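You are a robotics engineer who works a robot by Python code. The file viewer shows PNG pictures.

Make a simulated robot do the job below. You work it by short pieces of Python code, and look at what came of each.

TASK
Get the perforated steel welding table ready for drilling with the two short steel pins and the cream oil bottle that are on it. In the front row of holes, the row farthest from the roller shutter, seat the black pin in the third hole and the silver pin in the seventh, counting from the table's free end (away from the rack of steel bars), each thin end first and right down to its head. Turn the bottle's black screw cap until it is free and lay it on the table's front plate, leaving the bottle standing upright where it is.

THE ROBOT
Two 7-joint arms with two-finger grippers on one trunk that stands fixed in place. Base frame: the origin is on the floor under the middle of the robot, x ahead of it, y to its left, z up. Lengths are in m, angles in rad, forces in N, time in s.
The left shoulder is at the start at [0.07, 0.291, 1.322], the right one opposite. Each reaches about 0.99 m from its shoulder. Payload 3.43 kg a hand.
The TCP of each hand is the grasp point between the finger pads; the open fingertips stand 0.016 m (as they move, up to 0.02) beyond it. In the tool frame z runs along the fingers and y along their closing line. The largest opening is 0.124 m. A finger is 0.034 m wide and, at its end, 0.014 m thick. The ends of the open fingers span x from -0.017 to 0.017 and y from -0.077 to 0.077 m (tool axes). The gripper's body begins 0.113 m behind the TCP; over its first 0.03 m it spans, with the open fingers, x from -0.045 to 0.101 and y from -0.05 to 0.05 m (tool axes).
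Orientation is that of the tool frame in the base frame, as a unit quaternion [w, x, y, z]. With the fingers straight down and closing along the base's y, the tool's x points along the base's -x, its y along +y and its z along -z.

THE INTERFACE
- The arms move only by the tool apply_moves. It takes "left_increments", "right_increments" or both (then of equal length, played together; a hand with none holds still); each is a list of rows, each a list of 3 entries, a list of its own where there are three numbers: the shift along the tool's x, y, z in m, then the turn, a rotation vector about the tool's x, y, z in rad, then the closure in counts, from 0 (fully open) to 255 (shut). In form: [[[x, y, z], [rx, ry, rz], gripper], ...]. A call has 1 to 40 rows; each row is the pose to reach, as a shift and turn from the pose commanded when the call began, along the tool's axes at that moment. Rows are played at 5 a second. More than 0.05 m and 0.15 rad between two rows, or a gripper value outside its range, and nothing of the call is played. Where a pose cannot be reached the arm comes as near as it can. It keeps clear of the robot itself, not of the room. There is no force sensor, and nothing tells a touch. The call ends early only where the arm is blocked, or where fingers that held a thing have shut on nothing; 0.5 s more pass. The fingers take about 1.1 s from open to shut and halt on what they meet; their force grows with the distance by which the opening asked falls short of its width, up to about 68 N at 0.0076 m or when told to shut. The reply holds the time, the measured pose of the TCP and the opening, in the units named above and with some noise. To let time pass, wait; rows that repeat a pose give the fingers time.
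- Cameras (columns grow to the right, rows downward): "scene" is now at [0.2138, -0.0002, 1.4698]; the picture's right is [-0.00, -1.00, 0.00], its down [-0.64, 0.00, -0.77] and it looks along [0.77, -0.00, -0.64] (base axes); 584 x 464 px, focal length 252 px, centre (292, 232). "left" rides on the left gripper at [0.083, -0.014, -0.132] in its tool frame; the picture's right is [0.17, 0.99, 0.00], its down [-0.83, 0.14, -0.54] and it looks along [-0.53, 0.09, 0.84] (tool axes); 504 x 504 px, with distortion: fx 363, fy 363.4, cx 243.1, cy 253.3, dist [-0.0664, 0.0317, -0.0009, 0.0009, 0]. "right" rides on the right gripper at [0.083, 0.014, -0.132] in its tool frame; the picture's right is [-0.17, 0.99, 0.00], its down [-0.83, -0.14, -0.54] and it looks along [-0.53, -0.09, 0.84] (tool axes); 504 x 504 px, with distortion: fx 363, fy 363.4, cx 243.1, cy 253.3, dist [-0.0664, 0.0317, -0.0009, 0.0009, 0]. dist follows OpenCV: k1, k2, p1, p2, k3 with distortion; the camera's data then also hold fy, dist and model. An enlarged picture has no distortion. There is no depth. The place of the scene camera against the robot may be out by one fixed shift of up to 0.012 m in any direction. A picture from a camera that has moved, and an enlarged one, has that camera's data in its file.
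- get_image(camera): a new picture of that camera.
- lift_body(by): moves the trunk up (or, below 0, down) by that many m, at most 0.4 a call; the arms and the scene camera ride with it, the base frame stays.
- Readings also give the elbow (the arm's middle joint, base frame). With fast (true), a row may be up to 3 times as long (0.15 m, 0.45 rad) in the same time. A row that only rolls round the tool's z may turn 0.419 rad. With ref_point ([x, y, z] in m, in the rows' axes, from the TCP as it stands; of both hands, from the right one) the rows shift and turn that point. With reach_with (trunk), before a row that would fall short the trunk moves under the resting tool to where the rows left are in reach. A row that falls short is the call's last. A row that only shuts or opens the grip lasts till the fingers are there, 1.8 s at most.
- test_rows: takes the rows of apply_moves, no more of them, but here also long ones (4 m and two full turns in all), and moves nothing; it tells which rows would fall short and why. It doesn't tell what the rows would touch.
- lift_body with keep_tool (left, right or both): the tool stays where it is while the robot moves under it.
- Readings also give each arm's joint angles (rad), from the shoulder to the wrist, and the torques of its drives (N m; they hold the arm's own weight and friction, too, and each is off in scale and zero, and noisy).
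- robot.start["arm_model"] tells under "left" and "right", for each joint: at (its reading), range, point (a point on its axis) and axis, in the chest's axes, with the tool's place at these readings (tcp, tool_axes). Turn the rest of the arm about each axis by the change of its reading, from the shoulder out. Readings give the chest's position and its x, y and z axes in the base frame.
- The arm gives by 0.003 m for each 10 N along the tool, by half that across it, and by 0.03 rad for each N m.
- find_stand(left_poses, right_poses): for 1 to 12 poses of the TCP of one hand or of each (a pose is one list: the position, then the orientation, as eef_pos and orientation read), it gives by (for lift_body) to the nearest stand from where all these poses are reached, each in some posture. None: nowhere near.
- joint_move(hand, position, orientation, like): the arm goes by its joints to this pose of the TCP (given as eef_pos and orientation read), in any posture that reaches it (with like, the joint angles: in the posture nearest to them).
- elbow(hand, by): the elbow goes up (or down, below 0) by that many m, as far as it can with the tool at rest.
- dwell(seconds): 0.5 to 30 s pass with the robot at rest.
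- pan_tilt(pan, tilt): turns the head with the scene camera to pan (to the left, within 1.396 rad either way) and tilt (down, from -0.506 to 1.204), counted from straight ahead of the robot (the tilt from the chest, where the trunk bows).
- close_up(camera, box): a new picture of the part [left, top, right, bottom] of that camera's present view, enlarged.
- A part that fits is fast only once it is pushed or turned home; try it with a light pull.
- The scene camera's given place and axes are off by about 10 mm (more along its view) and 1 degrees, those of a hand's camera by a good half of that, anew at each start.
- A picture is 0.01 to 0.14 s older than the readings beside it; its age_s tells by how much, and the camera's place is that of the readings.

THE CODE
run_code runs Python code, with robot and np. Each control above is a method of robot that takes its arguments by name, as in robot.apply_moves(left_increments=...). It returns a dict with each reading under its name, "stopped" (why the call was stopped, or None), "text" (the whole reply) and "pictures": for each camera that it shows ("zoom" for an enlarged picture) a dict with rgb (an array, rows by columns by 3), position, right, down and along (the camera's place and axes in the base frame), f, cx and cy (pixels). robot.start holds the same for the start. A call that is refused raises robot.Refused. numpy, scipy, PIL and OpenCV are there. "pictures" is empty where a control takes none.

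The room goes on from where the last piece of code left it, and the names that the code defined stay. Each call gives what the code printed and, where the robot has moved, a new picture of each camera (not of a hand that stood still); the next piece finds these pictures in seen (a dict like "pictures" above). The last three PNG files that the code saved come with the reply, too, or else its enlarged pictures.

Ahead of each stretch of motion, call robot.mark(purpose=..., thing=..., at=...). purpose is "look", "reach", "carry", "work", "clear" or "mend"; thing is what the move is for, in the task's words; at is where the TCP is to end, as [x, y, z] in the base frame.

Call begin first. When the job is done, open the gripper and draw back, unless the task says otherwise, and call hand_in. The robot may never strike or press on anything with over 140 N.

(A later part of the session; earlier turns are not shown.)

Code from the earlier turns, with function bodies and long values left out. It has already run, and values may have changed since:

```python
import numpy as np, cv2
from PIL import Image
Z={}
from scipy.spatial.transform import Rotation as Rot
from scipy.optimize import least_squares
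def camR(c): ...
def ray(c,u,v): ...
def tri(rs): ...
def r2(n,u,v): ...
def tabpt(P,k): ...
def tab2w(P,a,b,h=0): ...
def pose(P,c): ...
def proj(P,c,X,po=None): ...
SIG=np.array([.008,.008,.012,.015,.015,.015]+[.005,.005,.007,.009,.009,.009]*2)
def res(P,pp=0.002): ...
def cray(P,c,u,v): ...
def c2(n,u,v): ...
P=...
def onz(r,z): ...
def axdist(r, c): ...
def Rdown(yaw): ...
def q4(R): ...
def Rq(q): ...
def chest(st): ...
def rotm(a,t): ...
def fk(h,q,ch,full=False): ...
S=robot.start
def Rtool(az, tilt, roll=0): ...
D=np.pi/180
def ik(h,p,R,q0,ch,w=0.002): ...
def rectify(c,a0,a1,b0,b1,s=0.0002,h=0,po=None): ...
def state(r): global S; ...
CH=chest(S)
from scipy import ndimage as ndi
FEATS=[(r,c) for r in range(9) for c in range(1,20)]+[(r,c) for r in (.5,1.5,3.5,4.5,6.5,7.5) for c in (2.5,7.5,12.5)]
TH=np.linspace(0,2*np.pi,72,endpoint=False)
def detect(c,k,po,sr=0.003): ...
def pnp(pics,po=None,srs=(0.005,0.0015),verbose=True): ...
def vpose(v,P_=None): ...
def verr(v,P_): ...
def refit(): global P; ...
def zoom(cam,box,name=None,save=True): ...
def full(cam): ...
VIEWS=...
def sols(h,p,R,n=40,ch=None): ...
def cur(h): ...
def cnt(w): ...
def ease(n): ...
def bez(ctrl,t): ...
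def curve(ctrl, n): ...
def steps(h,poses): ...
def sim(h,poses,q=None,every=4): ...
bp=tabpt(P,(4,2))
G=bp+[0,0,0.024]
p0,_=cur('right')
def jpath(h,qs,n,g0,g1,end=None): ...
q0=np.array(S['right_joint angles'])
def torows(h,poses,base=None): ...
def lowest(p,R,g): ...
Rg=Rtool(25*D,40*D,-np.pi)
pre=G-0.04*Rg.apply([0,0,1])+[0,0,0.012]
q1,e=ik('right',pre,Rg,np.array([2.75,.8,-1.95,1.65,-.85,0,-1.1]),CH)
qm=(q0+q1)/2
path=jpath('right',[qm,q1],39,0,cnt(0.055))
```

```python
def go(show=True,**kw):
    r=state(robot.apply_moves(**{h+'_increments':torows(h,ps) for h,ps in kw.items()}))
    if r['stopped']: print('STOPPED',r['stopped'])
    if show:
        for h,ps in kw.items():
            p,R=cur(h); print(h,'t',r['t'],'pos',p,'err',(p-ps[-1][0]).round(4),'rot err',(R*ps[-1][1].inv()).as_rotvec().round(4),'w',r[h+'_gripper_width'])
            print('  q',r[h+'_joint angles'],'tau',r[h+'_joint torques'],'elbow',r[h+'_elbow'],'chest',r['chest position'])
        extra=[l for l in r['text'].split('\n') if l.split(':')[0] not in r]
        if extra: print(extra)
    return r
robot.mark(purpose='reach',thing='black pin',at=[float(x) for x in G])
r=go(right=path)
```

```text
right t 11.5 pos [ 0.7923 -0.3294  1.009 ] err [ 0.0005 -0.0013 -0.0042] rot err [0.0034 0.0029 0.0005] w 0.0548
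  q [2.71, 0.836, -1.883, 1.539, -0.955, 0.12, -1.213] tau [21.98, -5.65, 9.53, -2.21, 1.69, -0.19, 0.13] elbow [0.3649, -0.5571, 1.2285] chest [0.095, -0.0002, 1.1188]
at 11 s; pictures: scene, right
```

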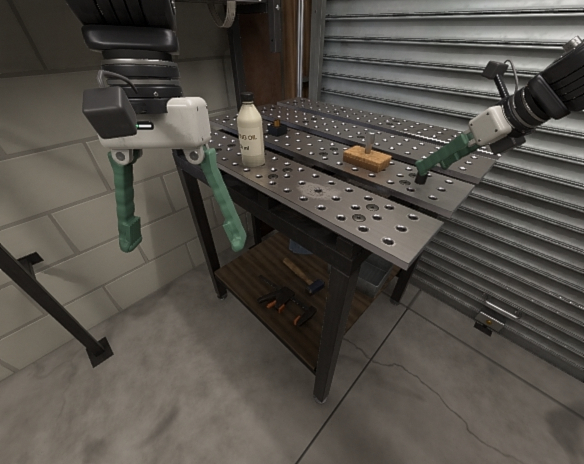

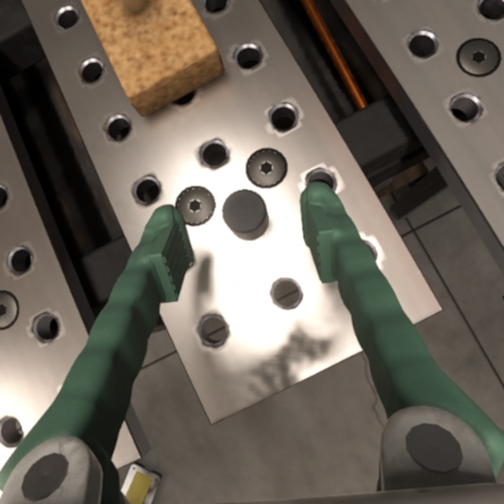

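```python
def handview(h,add=True):
    pics=[zoom(h,b) for b in ([0,0,270,270],[234,0,504,270],[0,200,280,480],[224,200,504,480],[130,100,380,350])]
    v=pnp(pics); v['tcp']=cur(h)
    if add: VIEWS.append(v)
    return v
v=handview('right'); print([p['position'] for p in v['pics']])
refit()
def drawob(v,name):
    ims=[]
    for c in v['pics'][:4]:
        im=c['rgb'].copy()
        for c_,k,uv in v['ob']:
            if c_ is c:
                ring=proj(P,c,tabpt(P,k)+(0.0126 if k[0]%1 else 0.0095)*np.c_[np.cos(TH),np.sin(TH),0*TH],vpose(v))
                cv2.polylines(im,[((ring-0.5)*16).astype(np.int32)],True,(255,0,0),1,cv2.LINE_AA,4)
        ims.append(im)
    Image.fromarray(np.vstack([np.hstack(ims[:2]),np.hstack(ims[2:])])).save(name)
drawob(v,'a.png')
zoom('scene',[385,130,482,207],'b')
```

```text
right 22 median err mm 0.278 sd [0.0005 0.0003 0.0004 0.0013 0.0023 0.0009]
[array([ 0.7798, -0.3521,  1.1619]), array([ 0.7798, -0.3521,  1.1619]), array([ 0.7798, -0.3521,  1.1619]), array([ 0.7798, -0.3521,  1.1619]), array([ 0.7798, -0.3521,  1.1619])]
table [ 0.6008 -0.1774  0.9454  0.7862] [0.0011 0.0005 0.0032 0.0035]
[[ 0.0066  0.006   0.0018 -0.0008  0.0044  0.0062]
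 [ 0.0008  0.004  -0.0037 -0.0001 -0.0062 -0.0069]
 [-0.0017 -0.0021  0.0052 -0.0078  0.0008  0.0041]]
sd [[0.0016 0.002  0.0029 0.0009 0.0028 0.0024]
 [0.0009 0.0008 0.0032 0.0012 0.0018 0.0032]
 [0.0015 0.0019 0.0035 0.002  0.0027 0.0032]]
scene [-0.0005 -0.0001  0.0005  0.     -0.0002  0.0001]
right [-0.0001 -0.0013  0.0018  0.0011  0.0003  0.0011]
left [ 0.0001 -0.0003 -0.0008  0.0003 -0.0008  0.0002]
scene [ 0.0005  0.0001 -0.0005 -0.      0.0002 -0.0001]
right [ 0.0007  0.0017 -0.0009 -0.0037  0.0012 -0.0025]
right [-0.      0.0004  0.0005 -0.0016  0.0005 -0.0016]
at 11 s; pictures: a.png, b.png
```

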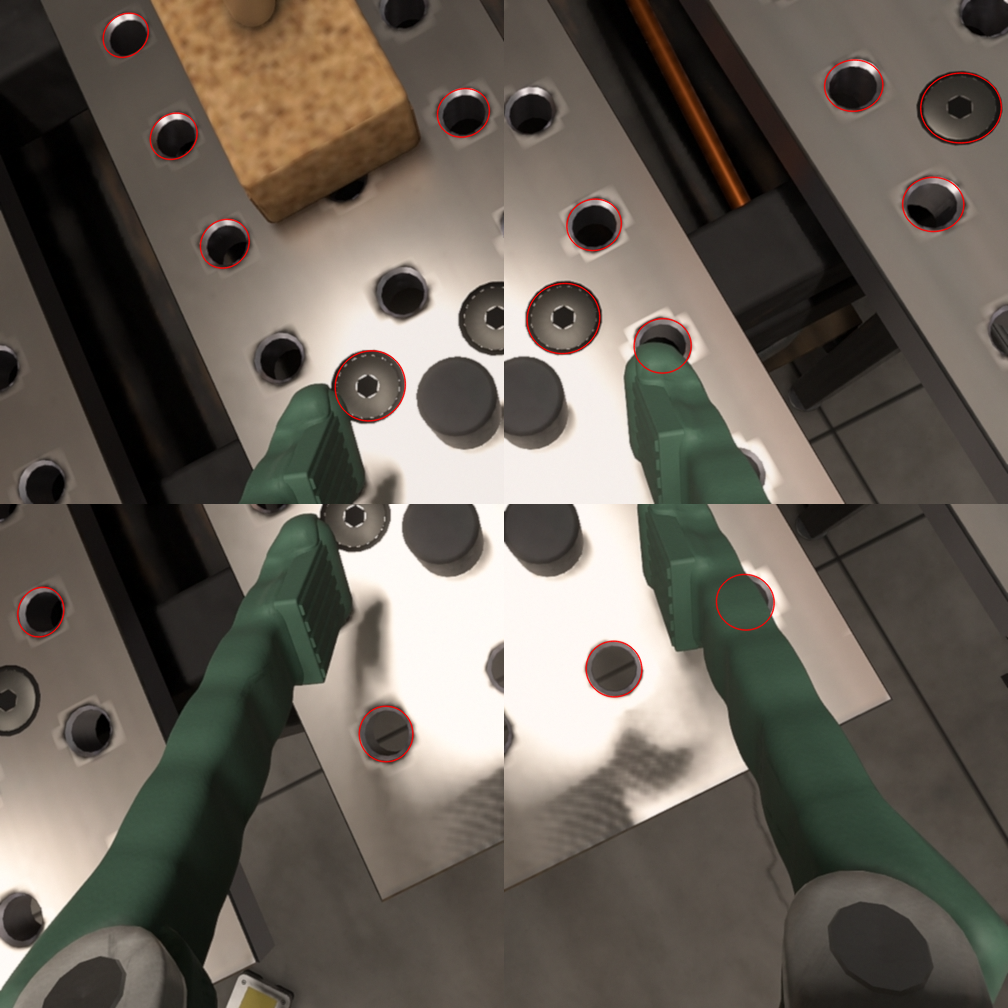

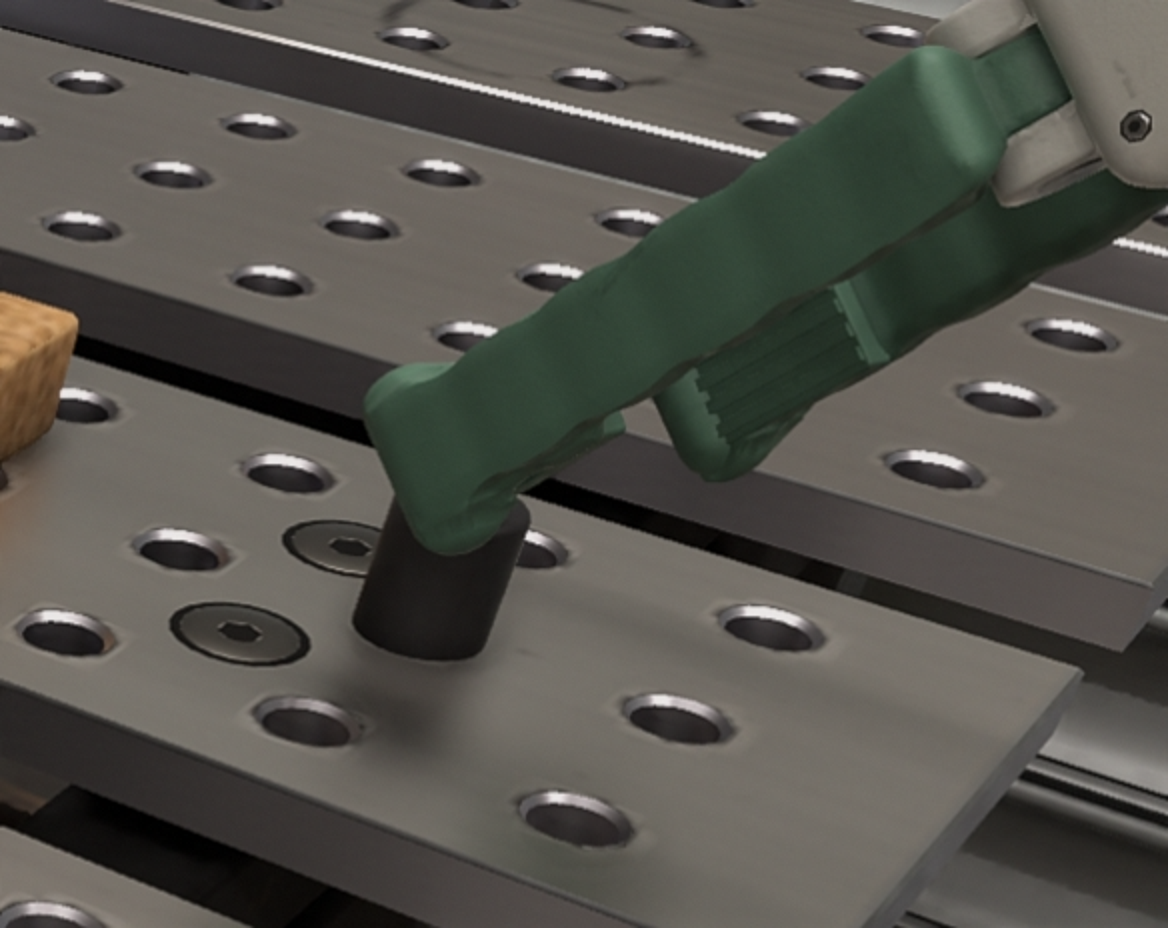

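```python
RH=0.0098
def detect(c,k,po,sr=0.003):
    X=tabpt(P,k); s=0.0002; screw=k[0]%1!=0; r0=0.0126 if screw else RH
    o,R=po
    if (X-o)@R[:,2]<0.05 or (X-o)@R[:,2]/np.linalg.norm(X-o)<0.55: return None
    H,W=c['rgb'].shape[:2]
    ring=proj(P,c,X+(r0+0.001)*np.c_[np.cos(TH),np.sin(TH),0*TH],po)
    if ring.min()<1 or ring[:,0].max()>W-1 or ring[:,1].max()>H-1: return None
    if np.ptp(ring,axis=0).max()<14 or k in SKIP: return None
    col=c['rgb'][ring[:,1].astype(int),ring[:,0].astype(int)].astype(float)
    if np.mean(col[:,1]>col[:,0]*1.15+4)>0.12: return None
    n=int((r0+sr+0.003)/s); g=np.arange(-n,n+1)*s; A,B=np.meshgrid(g,g)
    uv=proj(P,c,X+np.stack([A,B,0*A],-1),po).astype(np.float32)-0.5
    if 'gray' not in c: c['gray']=cv2.cvtColor(c['rgb'],cv2.COLOR_RGB2GRAY).astype(np.float32)
    I=cv2.GaussianBlur(cv2.remap(c['gray'],uv[...,0],uv[...,1],cv2.INTER_CUBIC,borderMode=cv2.BORDER_REPLICATE),(0,0),1.2)
    m=int(sr/s); cc=np.arange(-m,m+1); CX,CY=np.meshgrid(cc,cc)
    def samp(r): return ndi.map_coordinates(I,[n+CY[...,None]+r/s*np.sin(TH),n+CX[...,None]+r/s*np.cos(TH)],order=1)
    if screw: d=np.clip(samp(0.0138)-samp(0.0127),0,None)
    else: d=np.abs(samp(r0+0.0005)-samp(r0-0.0005))
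    sc=np.sqrt(d).mean(-1); j,i=np.unravel_index(sc.argmax(),sc.shape)
    if min(i,j)==0 or max(i,j)==2*m or sc.max()<3.6: return None
    def sub(a,b,c_): return 0.5*(a-c_)/(a-2*b+c_)
    dx=(cc[i]+sub(*sc[j,i-1:i+2]))*s; dy=(cc[j]+sub(*sc[j-1:j+2,i]))*s
    return proj(P,c,X+[dx,dy,0],po),np.array([dx,dy]),sc.max()
SKIP={(4,2),(4,4),(4,5),(4,6),(1,9),(1,10)}
for RH in (0.0093,0.0095,0.0097,0.0099):
    vv=pnp(v['pics'],srs=(0.003,0.0015)); print(RH,np.mean([d[2] for c,k,uv in vv['ob'] for d in [detect(c,k,vpose(vv),0.0015)] if d and not k[0]%1]),verr(vv,P))
RH=0.0096
vv=pnp(v['pics'],srs=(0.003,0.0015))
for i,c in enumerate(v['pics']):
    for k in FEATS:
        d=detect(c,k,vpose(vv),0.003)
        if d: print(i,k,(d[1]*1000).round(2),round(d[2],1))
zoom('right',[135,200,245,310],'a'); zoom('right',[275,180,385,290],'b')
```

```text
right 17 median err mm 0.208 sd [0.0005 0.0003 0.0003 0.0013 0.002  0.0008]
0.0093 6.5706615 [-0.0004  0.0001 -0.0006  0.0006 -0.0023 -0.0012]
right 20 median err mm 0.295 sd [0.0005 0.0004 0.0003 0.0015 0.002  0.0009]
0.0095 6.6257586 [ 0.0007  0.0004  0.0007 -0.0012  0.0033 -0.001 ]
right 23 median err mm 0.271 sd [0.0006 0.0003 0.0004 0.0013 0.0024 0.0009]
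0.0097 6.5404267 [ 0.0007  0.0004  0.0008 -0.0016  0.003  -0.0014]
right 23 median err mm 0.145 sd [0.0005 0.0003 0.0003 0.0013 0.0022 0.0008]
0.0099 6.5299077 [ 0.0011  0.0004  0.0014 -0.0022  0.0051 -0.0022]
right 19 median err mm 0.276 sd [0.0005 0.0003 0.0003 0.0013 0.0022 0.0009]
0 (3, 3) [-1.9   0.09] 6.2
0 (3, 4) [ 0.12 -0.41] 5.6
0 (3, 5) [-0.04  0.01] 5.9
0 (3, 6) [-0.06  0.14] 5.8
0 (4, 3) [-1.43  1.38] 6.8
0 (5, 4) [ 0.28 -0.38] 6.1
0 (3.5, 2.5) [-0.45  0.73] 10.8
1 (5, 3) [-0.12 -0.44] 6.9
1 (6, 2) [ 0.27 -0.38] 6.3
1 (6, 3) [ 0.19 -0.34] 6.7
1 (4.5, 2.5) [0.28 0.09] 12.6
1 (6.5, 2.5) [-0.18  0.69] 9.0
2 (2, 2) [ 0.27 -0.59] 6.0
2 (2, 3) [-1.02  0.16] 5.4
2 (3, 1) [-0.21 -0.49] 6.6
3 (4, 1) [0.06 0.  ] 9.8
4 (3, 1) [0.93 0.14] 6.0
4 (3, 3) [-1.76  0.11] 5.7
4 (4, 1) [0.02 0.04] 9.6
4 (4, 3) [-1.89 -1.02] 6.5
4 (5, 3) [-0.1  -0.44] 6.4
4 (3.5, 2.5) [-0.43  0.75] 11.4
4 (4.5, 2.5) [0.27 0.1 ] 12.3
at 11 s; pictures: a.png, b.png
```

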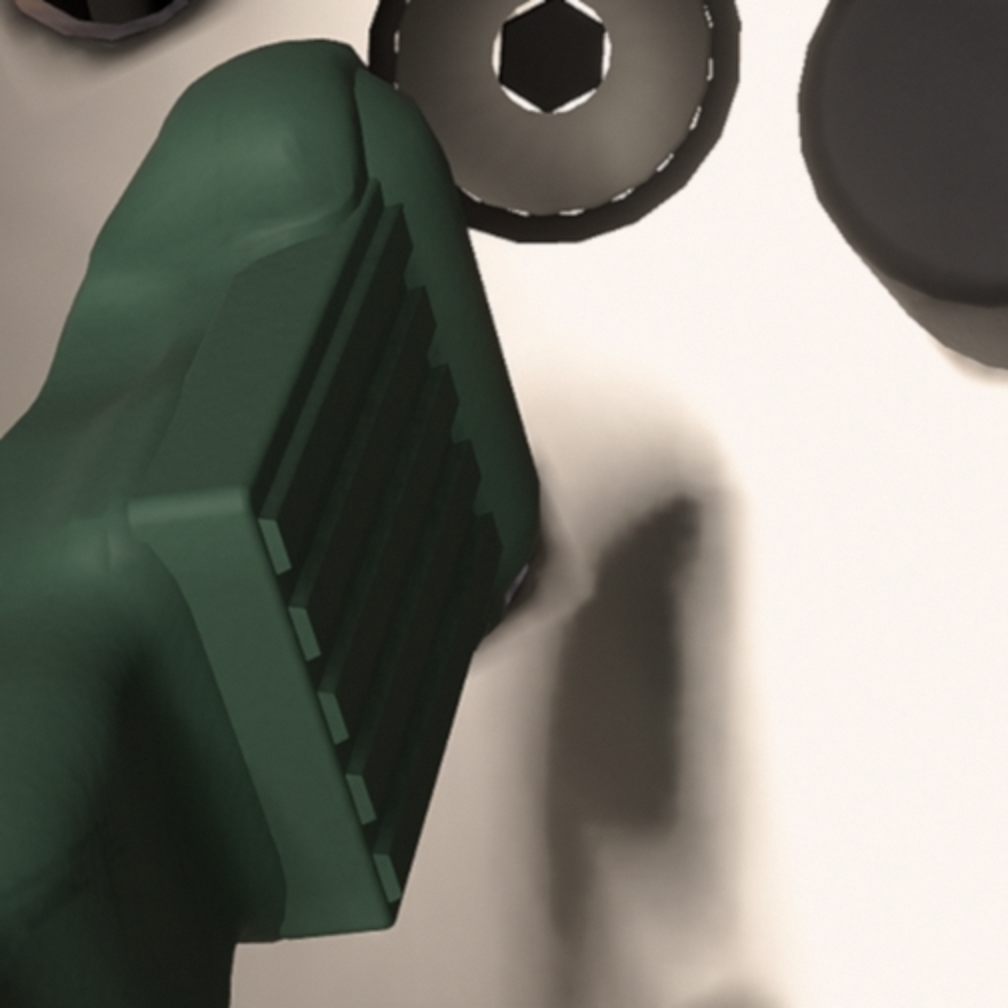

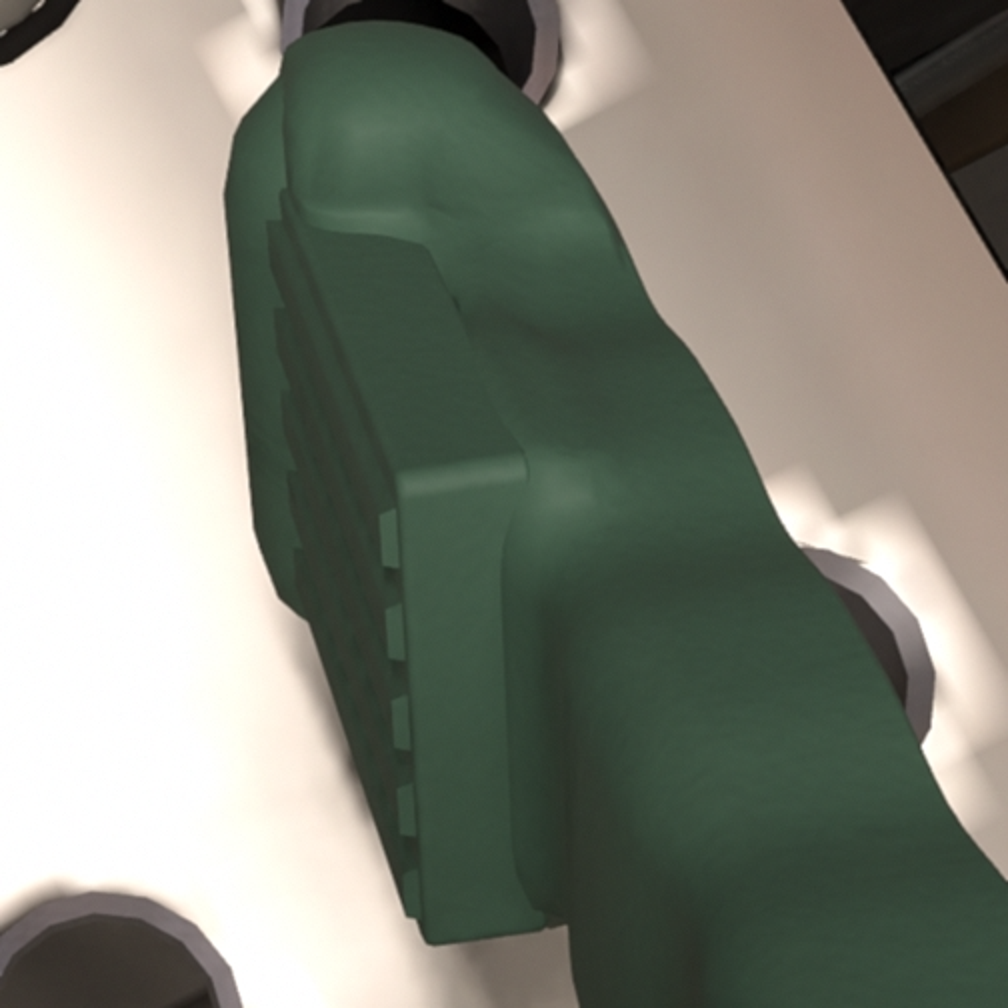

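```python
def tabpt(P,k):
    r,c=k; pl=int(np.floor((r+0.25)/3)); rr=r-3*pl
    b=rr*P[4] if rr%1==0 else 0.05+np.sign(rr-1)*0.0256
    return tab2w(P,(c-1)*P[4],b+pl*P[5])
RH,RI,DI=0.0096,0.0081,0.0015
def detect(c,k,po,sr=0.003):
    X=tabpt(P,k); s=0.0002; screw=k[0]%1!=0; r0=0.0126 if screw else RH
    o,R=po
    if (X-o)@R[:,2]<0.05 or (X-o)@R[:,2]/np.linalg.norm(X-o)<0.55: return None
    H,W=c['rgb'].shape[:2]
    ring=proj(P,c,X+(r0+0.001)*np.c_[np.cos(TH),np.sin(TH),0*TH],po)
    if ring.min()<1 or ring[:,0].max()>W-1 or ring[:,1].max()>H-1: return None
    if np.ptp(ring,axis=0).max()<14 or k in SKIP: return None
    col=c['rgb'][ring[:,1].astype(int),ring[:,0].astype(int)].astype(float)
    if np.mean(col[:,1]>col[:,0]*1.15+4)>0.12: return None
    n=int((r0+sr+0.004)/s); g=np.arange(-n,n+1)*s; A,B=np.meshgrid(g,g)
    uv=proj(P,c,X+np.stack([A,B,0*A],-1),po).astype(np.float32)-0.5
    if 'gray' not in c: c['gray']=cv2.cvtColor(c['rgb'],cv2.COLOR_RGB2GRAY).astype(np.float32)
    I=cv2.GaussianBlur(cv2.remap(c['gray'],uv[...,0],uv[...,1],cv2.INTER_CUBIC,borderMode=cv2.BORDER_REPLICATE),(0,0),1.0)
    m=int(sr/s); cc=np.arange(-m,m+1); CX,CY=np.meshgrid(cc,cc)
    def samp(r,off=(0,0)): return ndi.map_coordinates(I,[n+CY[...,None]+(off[1]+r*np.sin(TH))/s,n+CX[...,None]+(off[0]+r*np.cos(TH))/s],order=1)
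    if screw: sc=np.sqrt(np.clip(samp(0.0137)-samp(0.0127),0,None)).mean(-1)
    else:
        off=-(X-o)[:2]/(o[2]-X[2])*DI
        vis=np.hypot(off[0]+RI*np.cos(TH),off[1]+RI*np.sin(TH))<RH-0.0004
        d=np.minimum(np.abs(samp(r0+0.0004)-samp(r0-0.0004)),90); d2=np.clip(samp(RI+0.0004,off)-samp(RI-0.0004,off),0,90)
        sc=(np.sqrt(d).sum(-1)+(np.sqrt(d2)*vis).sum(-1))/(len(TH)+vis.sum())
    j,i=np.unravel_index(sc.argmax(),sc.shape)
    if min(i,j)==0 or max(i,j)==2*m or sc.max()<3.6: return None
    def sub(a,b,c_): return 0.5*(a-c_)/(a-2*b+c_-1e-9)
    dx=(cc[i]+sub(*sc[j,i-1:i+2]))*s; dy=(cc[j]+sub(*sc[j-1:j+2,i]))*s
    return proj(P,c,X+[dx,dy,0],po),np.array([dx,dy]),sc.max()
for i,v_ in enumerate(VIEWS):
    t=v_.get('tcp'); VIEWS[i]=pnp(v_['pics'],srs=(0.003,0.0015)); VIEWS[i]['tcp']=t
refit()
# pad corners in tool frame from the hand camera, on planes y=+-w/2
def tool_ray(h,n,u,v):
    o,d=cray(P,Z[n],u/2,v/2); p,R=cur(h); return R.inv().apply(o-p),R.inv().apply(d)
for nm,(ua,ub) in {'rear top':((250,497),(398,485)),'rear bottom':((393,925),(427,942)),'mid rib rear':((340,714),(393,724)),'mid rib front':((452,385),(286,414))}.items():
    (o,d),(o2,d2)=tool_ray('right','a',*ua),tool_ray('right','b',*ub)
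    print(nm,o+d*(-0.0274-o[1])/d[1],o2+d2*(0.0274-o2[1])/d2[1])
Z['ha'],Z['hb']=Z['a'],Z['b']
sv_=pnp([zoom('scene',[385,130,482,207]),zoom('scene',[320,170,440,265]),zoom('scene',[235,140,355,235]),zoom('scene',[430,140,475,176],'sp')],srs=(0.003,0.0015))
print(verr(sv_,P))
```

```text
scene 132 median err mm 0.121 sd [0.0001 0.0002 0.0001 0.0001 0.0001 0.0001]
right 34 median err mm 0.096 sd [0.0002 0.0004 0.0006 0.0007 0.0007 0.0003]
left 17 median err mm 0.061 sd [0.0003 0.0008 0.001  0.0009 0.0009 0.0007]
scene 114 median err mm 0.108 sd [0.0001 0.0001 0.0001 0.0001 0.0001 0.0002]
right 13 median err mm 0.095 sd [0.0003 0.0007 0.001  0.0017 0.0028 0.0017]
right 21 median err mm 0.148 sd [0.0004 0.0003 0.0002 0.001  0.0015 0.0007]
table [ 0.6011 -0.1774  0.9441  0.7858] [0.0011 0.0005 0.0031 0.0032]
[[ 0.0063  0.0065  0.0025 -0.001   0.0049  0.0066]
 [ 0.0012  0.0037 -0.0026 -0.0005 -0.0073 -0.0055]
 [-0.0017 -0.002   0.0059 -0.0072  0.0007  0.0047]]
sd [[0.0015 0.0019 0.0029 0.0009 0.0026 0.0022]
 [0.0008 0.0008 0.0031 0.0012 0.0016 0.0029]
 [0.0016 0.0018 0.0035 0.002  0.0027 0.003 ]]
scene [-0.0004 -0.0002  0.0005  0.0001 -0.0003  0.0001]
right [ 0.0002 -0.0005  0.0013 -0.      0.0004  0.0012]
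left [ 0.0001 -0.0003 -0.0008  0.0003 -0.0009  0.0001]
scene [ 0.0004  0.0001 -0.0004 -0.0001  0.0003 -0.0002]
right [ 0.0003  0.0018 -0.0022 -0.0029 -0.0026 -0.0046]
right [ 0.0006  0.0002  0.0008 -0.0012  0.0037 -0.0005]
rear top [ 0.0136 -0.0274 -0.0228] [ 0.0269  0.0274 -0.0449]
rear bottom [-0.0091 -0.0274 -0.0231] [ 0.009   0.0274 -0.0454]
mid rib rear [ 0.0011 -0.0274 -0.021 ] [ 0.0144  0.0274 -0.04  ]
mid rib front [-0.0003 -0.0274  0.0088] [ 0.0106  0.0274 -0.0105]
scene 77 median err mm 0.117 sd [0.0001 0.0002 0.0002 0.0001 0.0002 0.0002]
[-0.0001  0.0005 -0.0005 -0.0006 -0.0004  0.0002]
at 11 s; pictures: sp.png
```

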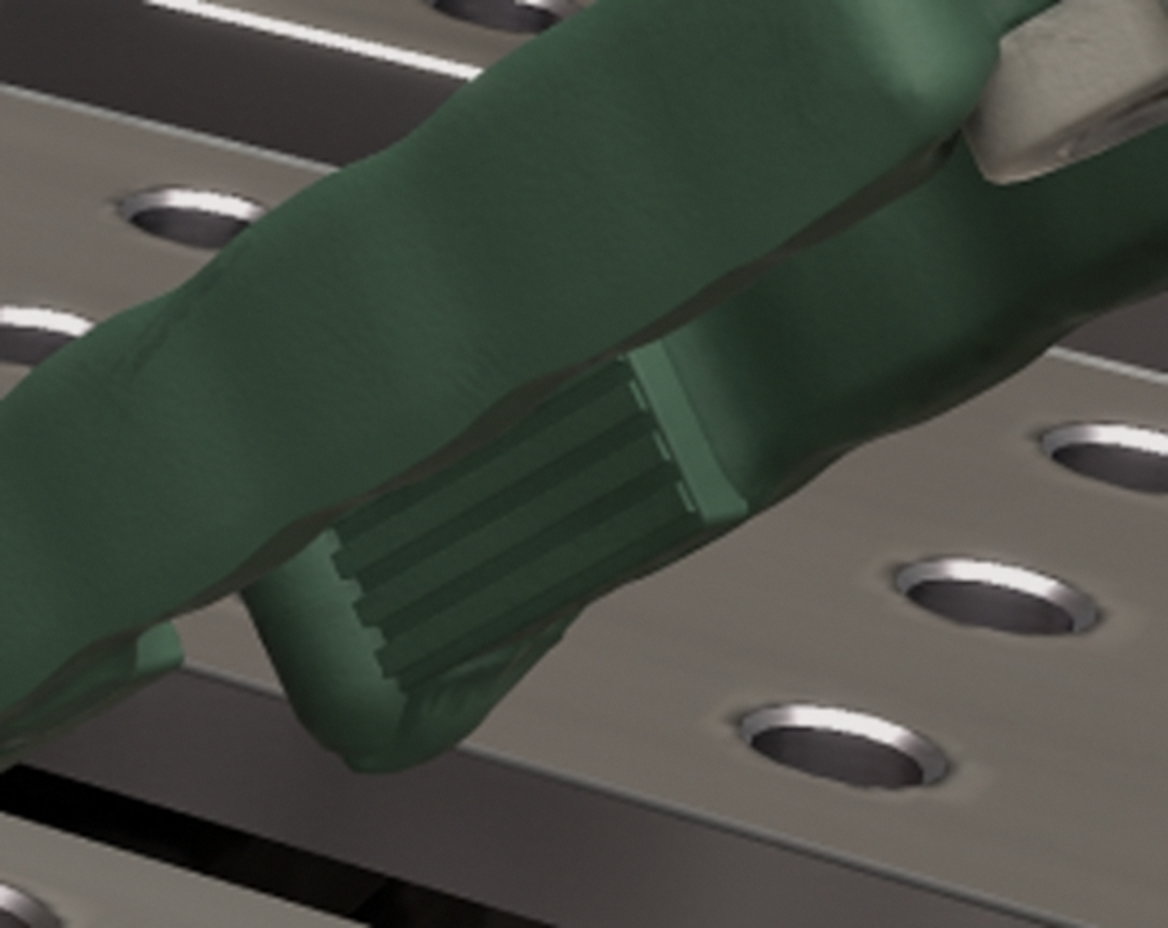

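```python
hv=VIEWS[-1]
def vray(v,n,u,w,scale=2):
    c=Z[n] if isinstance(n,str) else n
    o,R=vpose(v); return o,R@(c['R0'].T@ray(c,u/scale,w/scale)[1])
p,R=cur('right')
for nm,a,n,b in [('R rear bottom',(706,522),'hb',(427,942)),('R mid rib rear',(638,394),'hb',(400,724)),('R last rib rear',(684,497),'hb',(411,893)),('L rear bottom',(183,662),'ha',(393,925))]:
    X,e=tri([vray(sv_,'sp',*a),vray(hv,n,*b)]); print(nm,R.inv().apply(X-p),e)
# symmetric solution from the hand camera alone
for nm,(ua,ub) in {'rear top':((250,497),(398,485)),'rear bottom':((393,925),(427,942)),'mid rib rear':((340,714),(393,724)),'mid rib front':((452,385),(286,414))}.items():
    (o,d),(o2,d2)=tool_ray('right','ha',*ua),tool_ray('right','hb',*ub); M=np.array([1,-1,1])
    for x in ({'rear top':0.012,'rear bottom':-0.012}.get(nm,0),):
        print(nm,o+d*(x-o[0])/d[0],o2+d2*(x-o2[0])/d2[0])
```

```text
R rear bottom [-0.0147  0.0315 -0.0157] [np.float64(8.044569147099997e-05), np.float64(8.044569147080903e-05)]
R mid rib rear [-0.0025  0.0309 -0.0155] [np.float64(2.411454578198033e-05), np.float64(2.4114545781879235e-05)]
R last rib rear [-0.012   0.0309 -0.0153] [np.float64(5.623742389859712e-05), np.float64(5.6237423898510305e-05)]
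L rear bottom [-0.015  -0.0304 -0.0157] [np.float64(0.00011020272033433501), np.float64(0.00011020272033442697)]
rear top [ 0.012  -0.0284 -0.0202] [ 0.012   0.0307 -0.0199]
rear bottom [-0.012  -0.0288 -0.0194] [-0.012   0.0309 -0.019 ]
mid rib rear [ 0.     -0.028  -0.0194] [ 0.      0.03   -0.0192]
mid rib front [ 0.     -0.0272  0.0083] [0.     0.0292 0.0085]
at 11 s; pictures: none, as the robot has not moved
```

```python
oc,Rc=vpose(hv)
def incam(a,n,b): return Rc.T@(tri([vray(sv_,'sp',*a),vray(hv,n,*b)])[0]-oc)
EXTRA=[(hv['pics'][0],cur('right'),incam((638,394),'hb',(400,724)),0,0.0,0.0004),
       (hv['pics'][0],cur('right'),(incam((706,522),'hb',(427,942))+incam((183,662),'ha',(393,925)))/2,1,0.0,0.0003)]
VIEWS.append(sv_)
def refit(show=True):
    global P
    Ls=[np.linalg.inv(np.linalg.cholesky(4*v['cov']+np.diag([.0004]*3+[.0012]*3)**2)) for v in VIEWS]
    def ex(x):
        out=[]
        for c,(p,R),X,ax,val,sg in EXTRA:
            o,Rc=pose(x,c); out.append((R.inv().apply(o+Rc@X-p)[ax]-val)/sg)
        return np.array(out)
    def f(x): return np.concatenate([L@verr(v,x) for L,v in zip(Ls,VIEWS)]+[x[6:]/SIG,(x[4:6]-[.05,.2])/1e-6,ex(x)])
    s=least_squares(f,P,x_scale=0.001); P=s.x; sd=np.sqrt(np.diag(np.linalg.inv(s.jac.T@s.jac)))
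    print('table',P[:4],sd[:4])
    if show:
        print(P[6:].reshape(3,6))
        for v in VIEWS: print(v['pics'][0]['cam'],verr(v,P))
refit()
print('black top',tri([vray(VIEWS[0],'s_pins',853,604),vray(VIEWS[1],'r_pins',163,258),vray(VIEWS[3],'s2c',991,444),vray(hv,hv['pics'][0],457,397,1)]),tabpt(P,(4,2)))
print('silver top',tri([vray(VIEWS[0],'s_sil',482,254),vray(VIEWS[1],'r_sil',466,866),vray(VIEWS[3],'s2c',439,17)]))
print('silver bottom near edge',tri([vray(VIEWS[0],'s_sil',408,739),vray(VIEWS[3],'s2c',398,259)]))
```

```text
table [ 0.5989 -0.1778  0.9507  0.7864] [0.0005 0.0004 0.0014 0.0026]
[[ 0.0069  0.003  -0.0034 -0.0009  0.0045  0.006 ]
 [ 0.0002  0.0048 -0.0093 -0.0005 -0.007  -0.0061]
 [-0.0019 -0.0008 -0.0005 -0.0076  0.0009  0.0041]]
scene [-0.0003 -0.0004  0.0006  0.0003 -0.0001  0.0001]
right [ 0.0008 -0.0005  0.0016  0.0001  0.0005  0.0012]
left [ 0.     -0.0003 -0.0003  0.0004 -0.0004  0.0001]
scene [ 0.0004 -0.     -0.0003  0.0001  0.0004 -0.0003]
right [-0.0002  0.0019 -0.0023 -0.0029 -0.0026 -0.0046]
right [ 0.0004  0.0001  0.0008 -0.0009  0.0039 -0.0005]
scene [-0.      0.0004 -0.0003 -0.0004 -0.0003  0.0001]
black top (array([ 0.8115, -0.3191,  0.9779]), [np.float64(0.0005957761099351438), np.float64(0.00019866168129703345), np.float64(0.00030074089617258164), np.float64(0.0004820534500127245)]) [ 0.8111 -0.3191  0.9507]
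silver top (array([ 0.9181, -0.2128,  1.0357]), [np.float64(0.00020816114143104854), np.float64(9.713293874372909e-05), np.float64(0.00014889920033255794)])
silver bottom near edge (array([ 0.9126, -0.2125,  0.979 ]), [np.float64(5.574224730103596e-05), np.float64(5.574224730094492e-05)])
at 11 s; pictures: none, as the robot has not moved
```

```python
def via(v,X):  # table-frame point -> base frame, as seen by that hand view
    o,R=vpose(v); o2,R2=pose(P,v['pics'][0]); return o2+R2@R.T@(X-o)
p,R=cur('right')
for uv in [(240,592),(300,715),(345,765),(385,772)]:
    o,d=vray(sv_,'sp',*uv); a=R.inv().apply(via(hv,o+0.5*d)-p); b=R.inv().apply(via(hv,o+0.7*d)-p); d=(b-a)/0.2
    print(uv,d,a+d*(0.036-a[1])/d[1])
print(via(hv,tabpt(P,(4,2))),tabpt(P,(4,2)))
```

```text
(240, 592) [0.1637 0.7877 0.5939] [0.0036 0.036  0.0223]
(300, 715) [0.1462 0.7902 0.5952] [-0.009   0.036   0.0219]
(345, 765) [0.138  0.7924 0.5942] [-0.0149  0.036   0.02  ]
(385, 772) [0.1351 0.7949 0.5915] [-0.0172  0.036   0.0168]
[ 0.8116 -0.319   0.9501] [ 0.8111 -0.3191  0.9507]
at 11 s; pictures: none, as the robot has not moved
```

```python
from scipy.spatial.transform import Slerp
def line(a,b,n,g0,g1=None):
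    g1=g0 if g1 is None else g1
    rv=(b[1]*a[1].inv()).as_rotvec()
    return [(a[0]+(np.array(b[0])-a[0])*t,Rot.from_rotvec(rv*t)*a[1],g0+(g1-g0)*t) for t in ease(n)]
def mark(pu,th,at): robot.mark(purpose=pu,thing=th,at=[round(float(x),4) for x in at])
G=via(hv,tabpt(P,(4,2)))+[0,0,0.0282]
mark('reach','black pin',G)
r=go(right=line(cur('right'),(G,Rg),6,cnt(0.055),cnt(0.042)))
if np.linalg.norm(cur('right')[0]-G)<0.0015:
    r=go(right=[(G,Rg,cnt(0.032)),(G,Rg,255)])
    hv1=handview('right',add=False); print(verr(hv1,P))
    zoom('right',[170,170,330,330],'g1'); zoom('scene',[385,140,482,217],'b')
```

```text
right t 12.9 pos [ 0.8123 -0.3179  0.9784] err [0.0007 0.0011 0.0001] rot err [-0.0028  0.0016  0.0003] w 0.0429
  q [2.644, 0.792, -1.888, 1.489, -0.904, 0.087, -1.227] tau [22.84, -3.85, 9.78, -2.07, 1.69, -0.34, 0.08] elbow [0.383, -0.5424, 1.216] chest [0.0951, -0.0001, 1.1188]
right t 14.0 pos [ 0.812  -0.3194  0.9787] err [ 0.0004 -0.0004  0.0004] rot err [-0.0021  0.0017 -0.0015] w 0.0249
  q [2.642, 0.799, -1.887, 1.497, -0.902, 0.084, -1.225] tau [22.34, -3.82, 9.89, -2.35, 1.81, -0.1, 0.09] elbow [0.3794, -0.5438, 1.216] chest [0.0951, -0.0001, 1.1188]
right 13 median err mm 0.136 sd [0.0008 0.0004 0.0005 0.0021 0.0039 0.0011]
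[ 0.0001  0.0003  0.0003 -0.003   0.005   0.0012]
at 14 s; pictures: scene, right, g1.png, b.png
```

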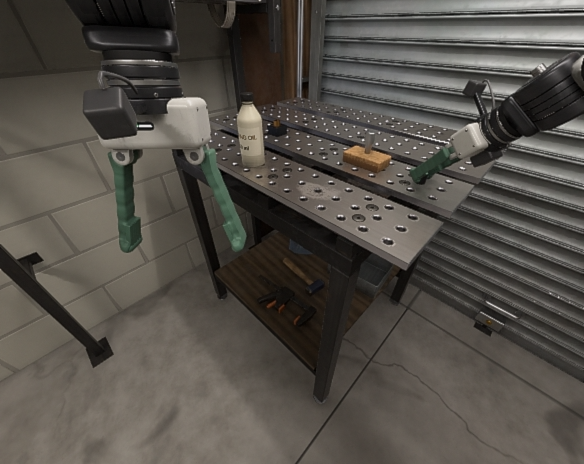

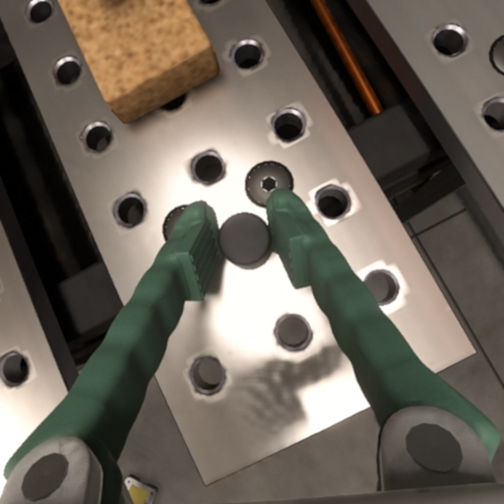

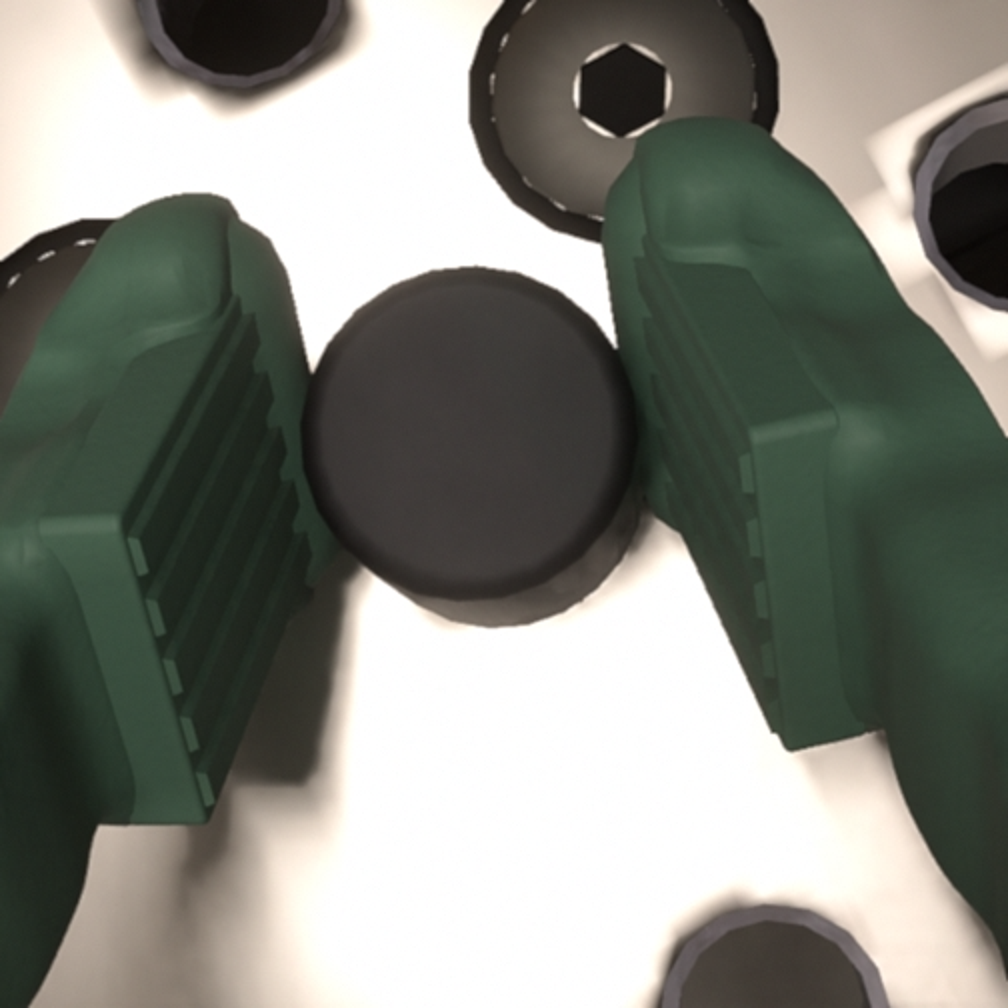

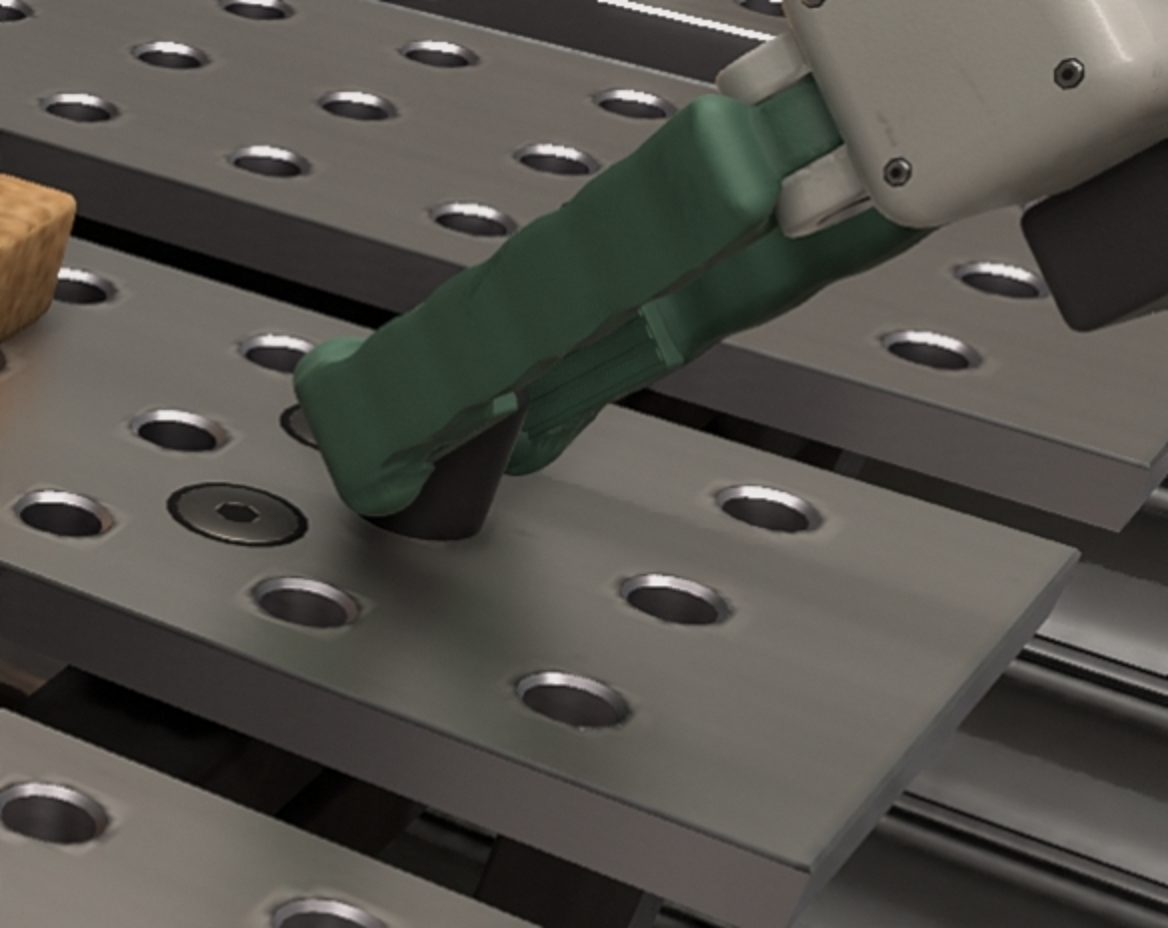

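```python
Gb,Rb=cur('right')
H3=tabpt(P,(0,3)); T3=Gb+H3-tabpt(P,(4,2))
mark('carry','black pin',T3)
r=go(right=line(cur('right'),(Gb+[0,0,0.046],Rb),8,255))
zoom('right',[170,170,330,330],'g2'); zoom('scene',[385,125,482,202],'b')
```

```text
right t 16.1 pos [ 0.8114 -0.3207  1.0248] err [-0.0006 -0.0013  0.0001] rot err [0.0018 0.0004 0.0007] w 0.0249
  q [2.705, 0.775, -1.859, 1.447, -0.979, 0.143, -1.232] tau [23.16, -4.73, 10.0, -2.79, 1.91, -0.34, 0.12] elbow [0.3792, -0.5372, 1.2361] chest [0.0952, -0.0002, 1.1188]
at 16 s; pictures: scene, right, g2.png, b.png
```

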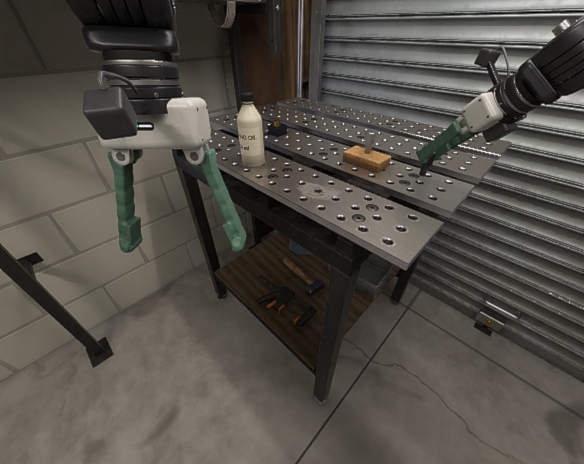

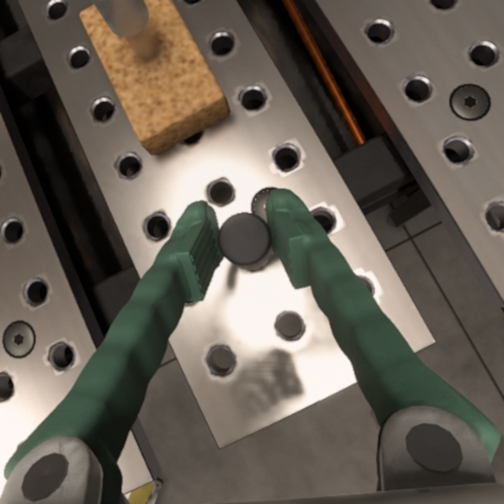

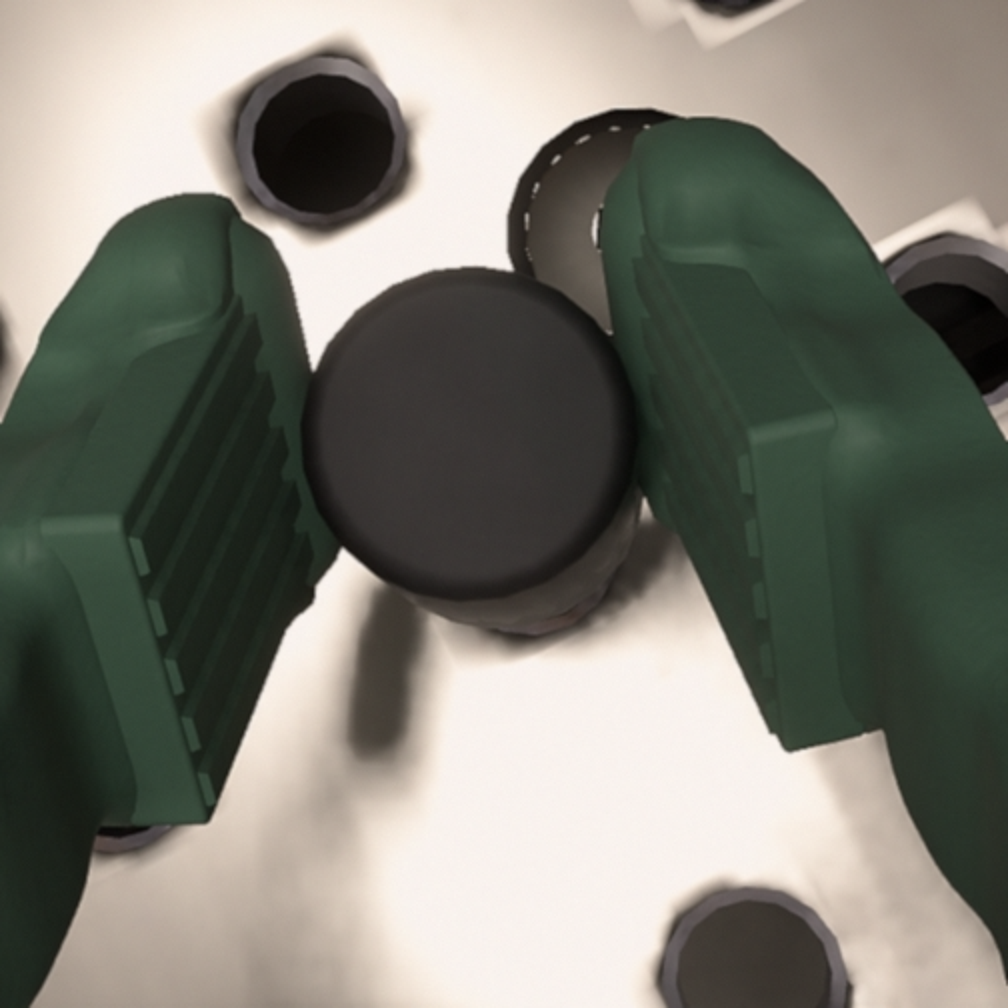

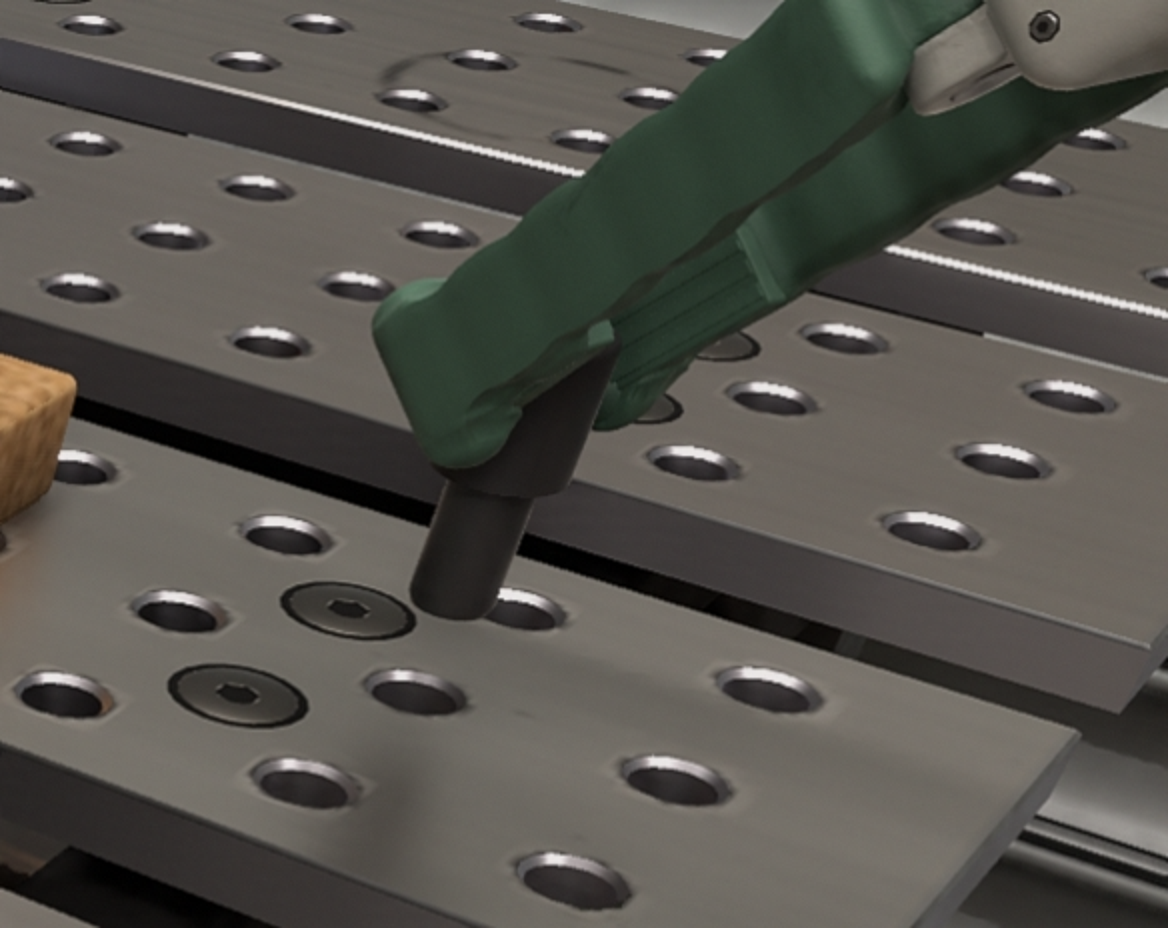

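```python
SKIP.discard((4,2)); SKIP|={(4,2)}
hv2=handview('right'); VIEWS.append(hv1)
def sceneview(extra=()):
    pics=[zoom('scene',b) for b in ([365,130,482,223],[320,170,440,265],[235,140,355,235])]+list(extra)
    return pnp(pics,srs=(0.003,0.0015))
def boxat(cam,X,w):
    c=full(cam); u,v=proj(P,c,np.array(X)); h=w*c['rgb'].shape[0]/c['rgb'].shape[1]
    return [u-w/2,v-h/2,u+w/2,v+h/2]
zb=zoom('scene',boxat('scene',tabpt(P,(4,2))+[0,0,0.025],60),'pin_up')
sv2=sceneview([zb]); UP=cur('right')
refit(False)
p,R=cur('right'); above=T3+[0,0,0.038]
path=[(bez([p,p+[-0.02,0.03,0.012],above+[0.01,-0.015,0.022],above],t),Rb,255) for t in ease(16)]
print(steps('right',path)); t=robot.test_rows(right_increments=torows('right',path))['text']; print(t)
if 'every row' in t:
    r=go(right=path)
    SKIP.discard((4,2)); SKIP.add((0,3))
    hv3=handview('right')
    zb=zoom('scene',boxat('scene',H3+[0,0,0.02],75),'pin_h3'); sv3=sceneview([zb]); zoom('right',[170,170,330,330],'g3')
```

```text
right 26 median err mm 0.112 sd [0.0004 0.0003 0.0002 0.0011 0.0016 0.0006]
scene 97 median err mm 0.115 sd [0.0001 0.0002 0.0001 0.0001 0.0001 0.0002]
table [ 0.5989 -0.1778  0.9513  0.7868] [0.0005 0.0003 0.0012 0.0023]
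(np.float64(0.03), 0.002)
every row is in reach
right t 19.6 pos [ 0.67   -0.1059  1.017 ] err [-0.0004  0.0015  0.0003] rot err [0.0018 0.0004 0.0007] w 0.0249
  q [2.686, 0.55, -1.635, 1.981, -1.208, -0.168, -0.539] tau [21.52, -0.69, 9.57, -3.49, 0.97, -0.87, 0.12] elbow [0.422, -0.4667, 1.2597] chest [0.0953, -0.0001, 1.1186]
right 23 median err mm 0.13 sd [0.0009 0.0006 0.0004 0.0024 0.0037 0.0008]
scene 70 median err mm 0.124 sd [0.0001 0.0002 0.0002 0.0001 0.0002 0.0002]
at 20 s; pictures: scene, right, pin_up.png, pin_h3.png, g3.png
```

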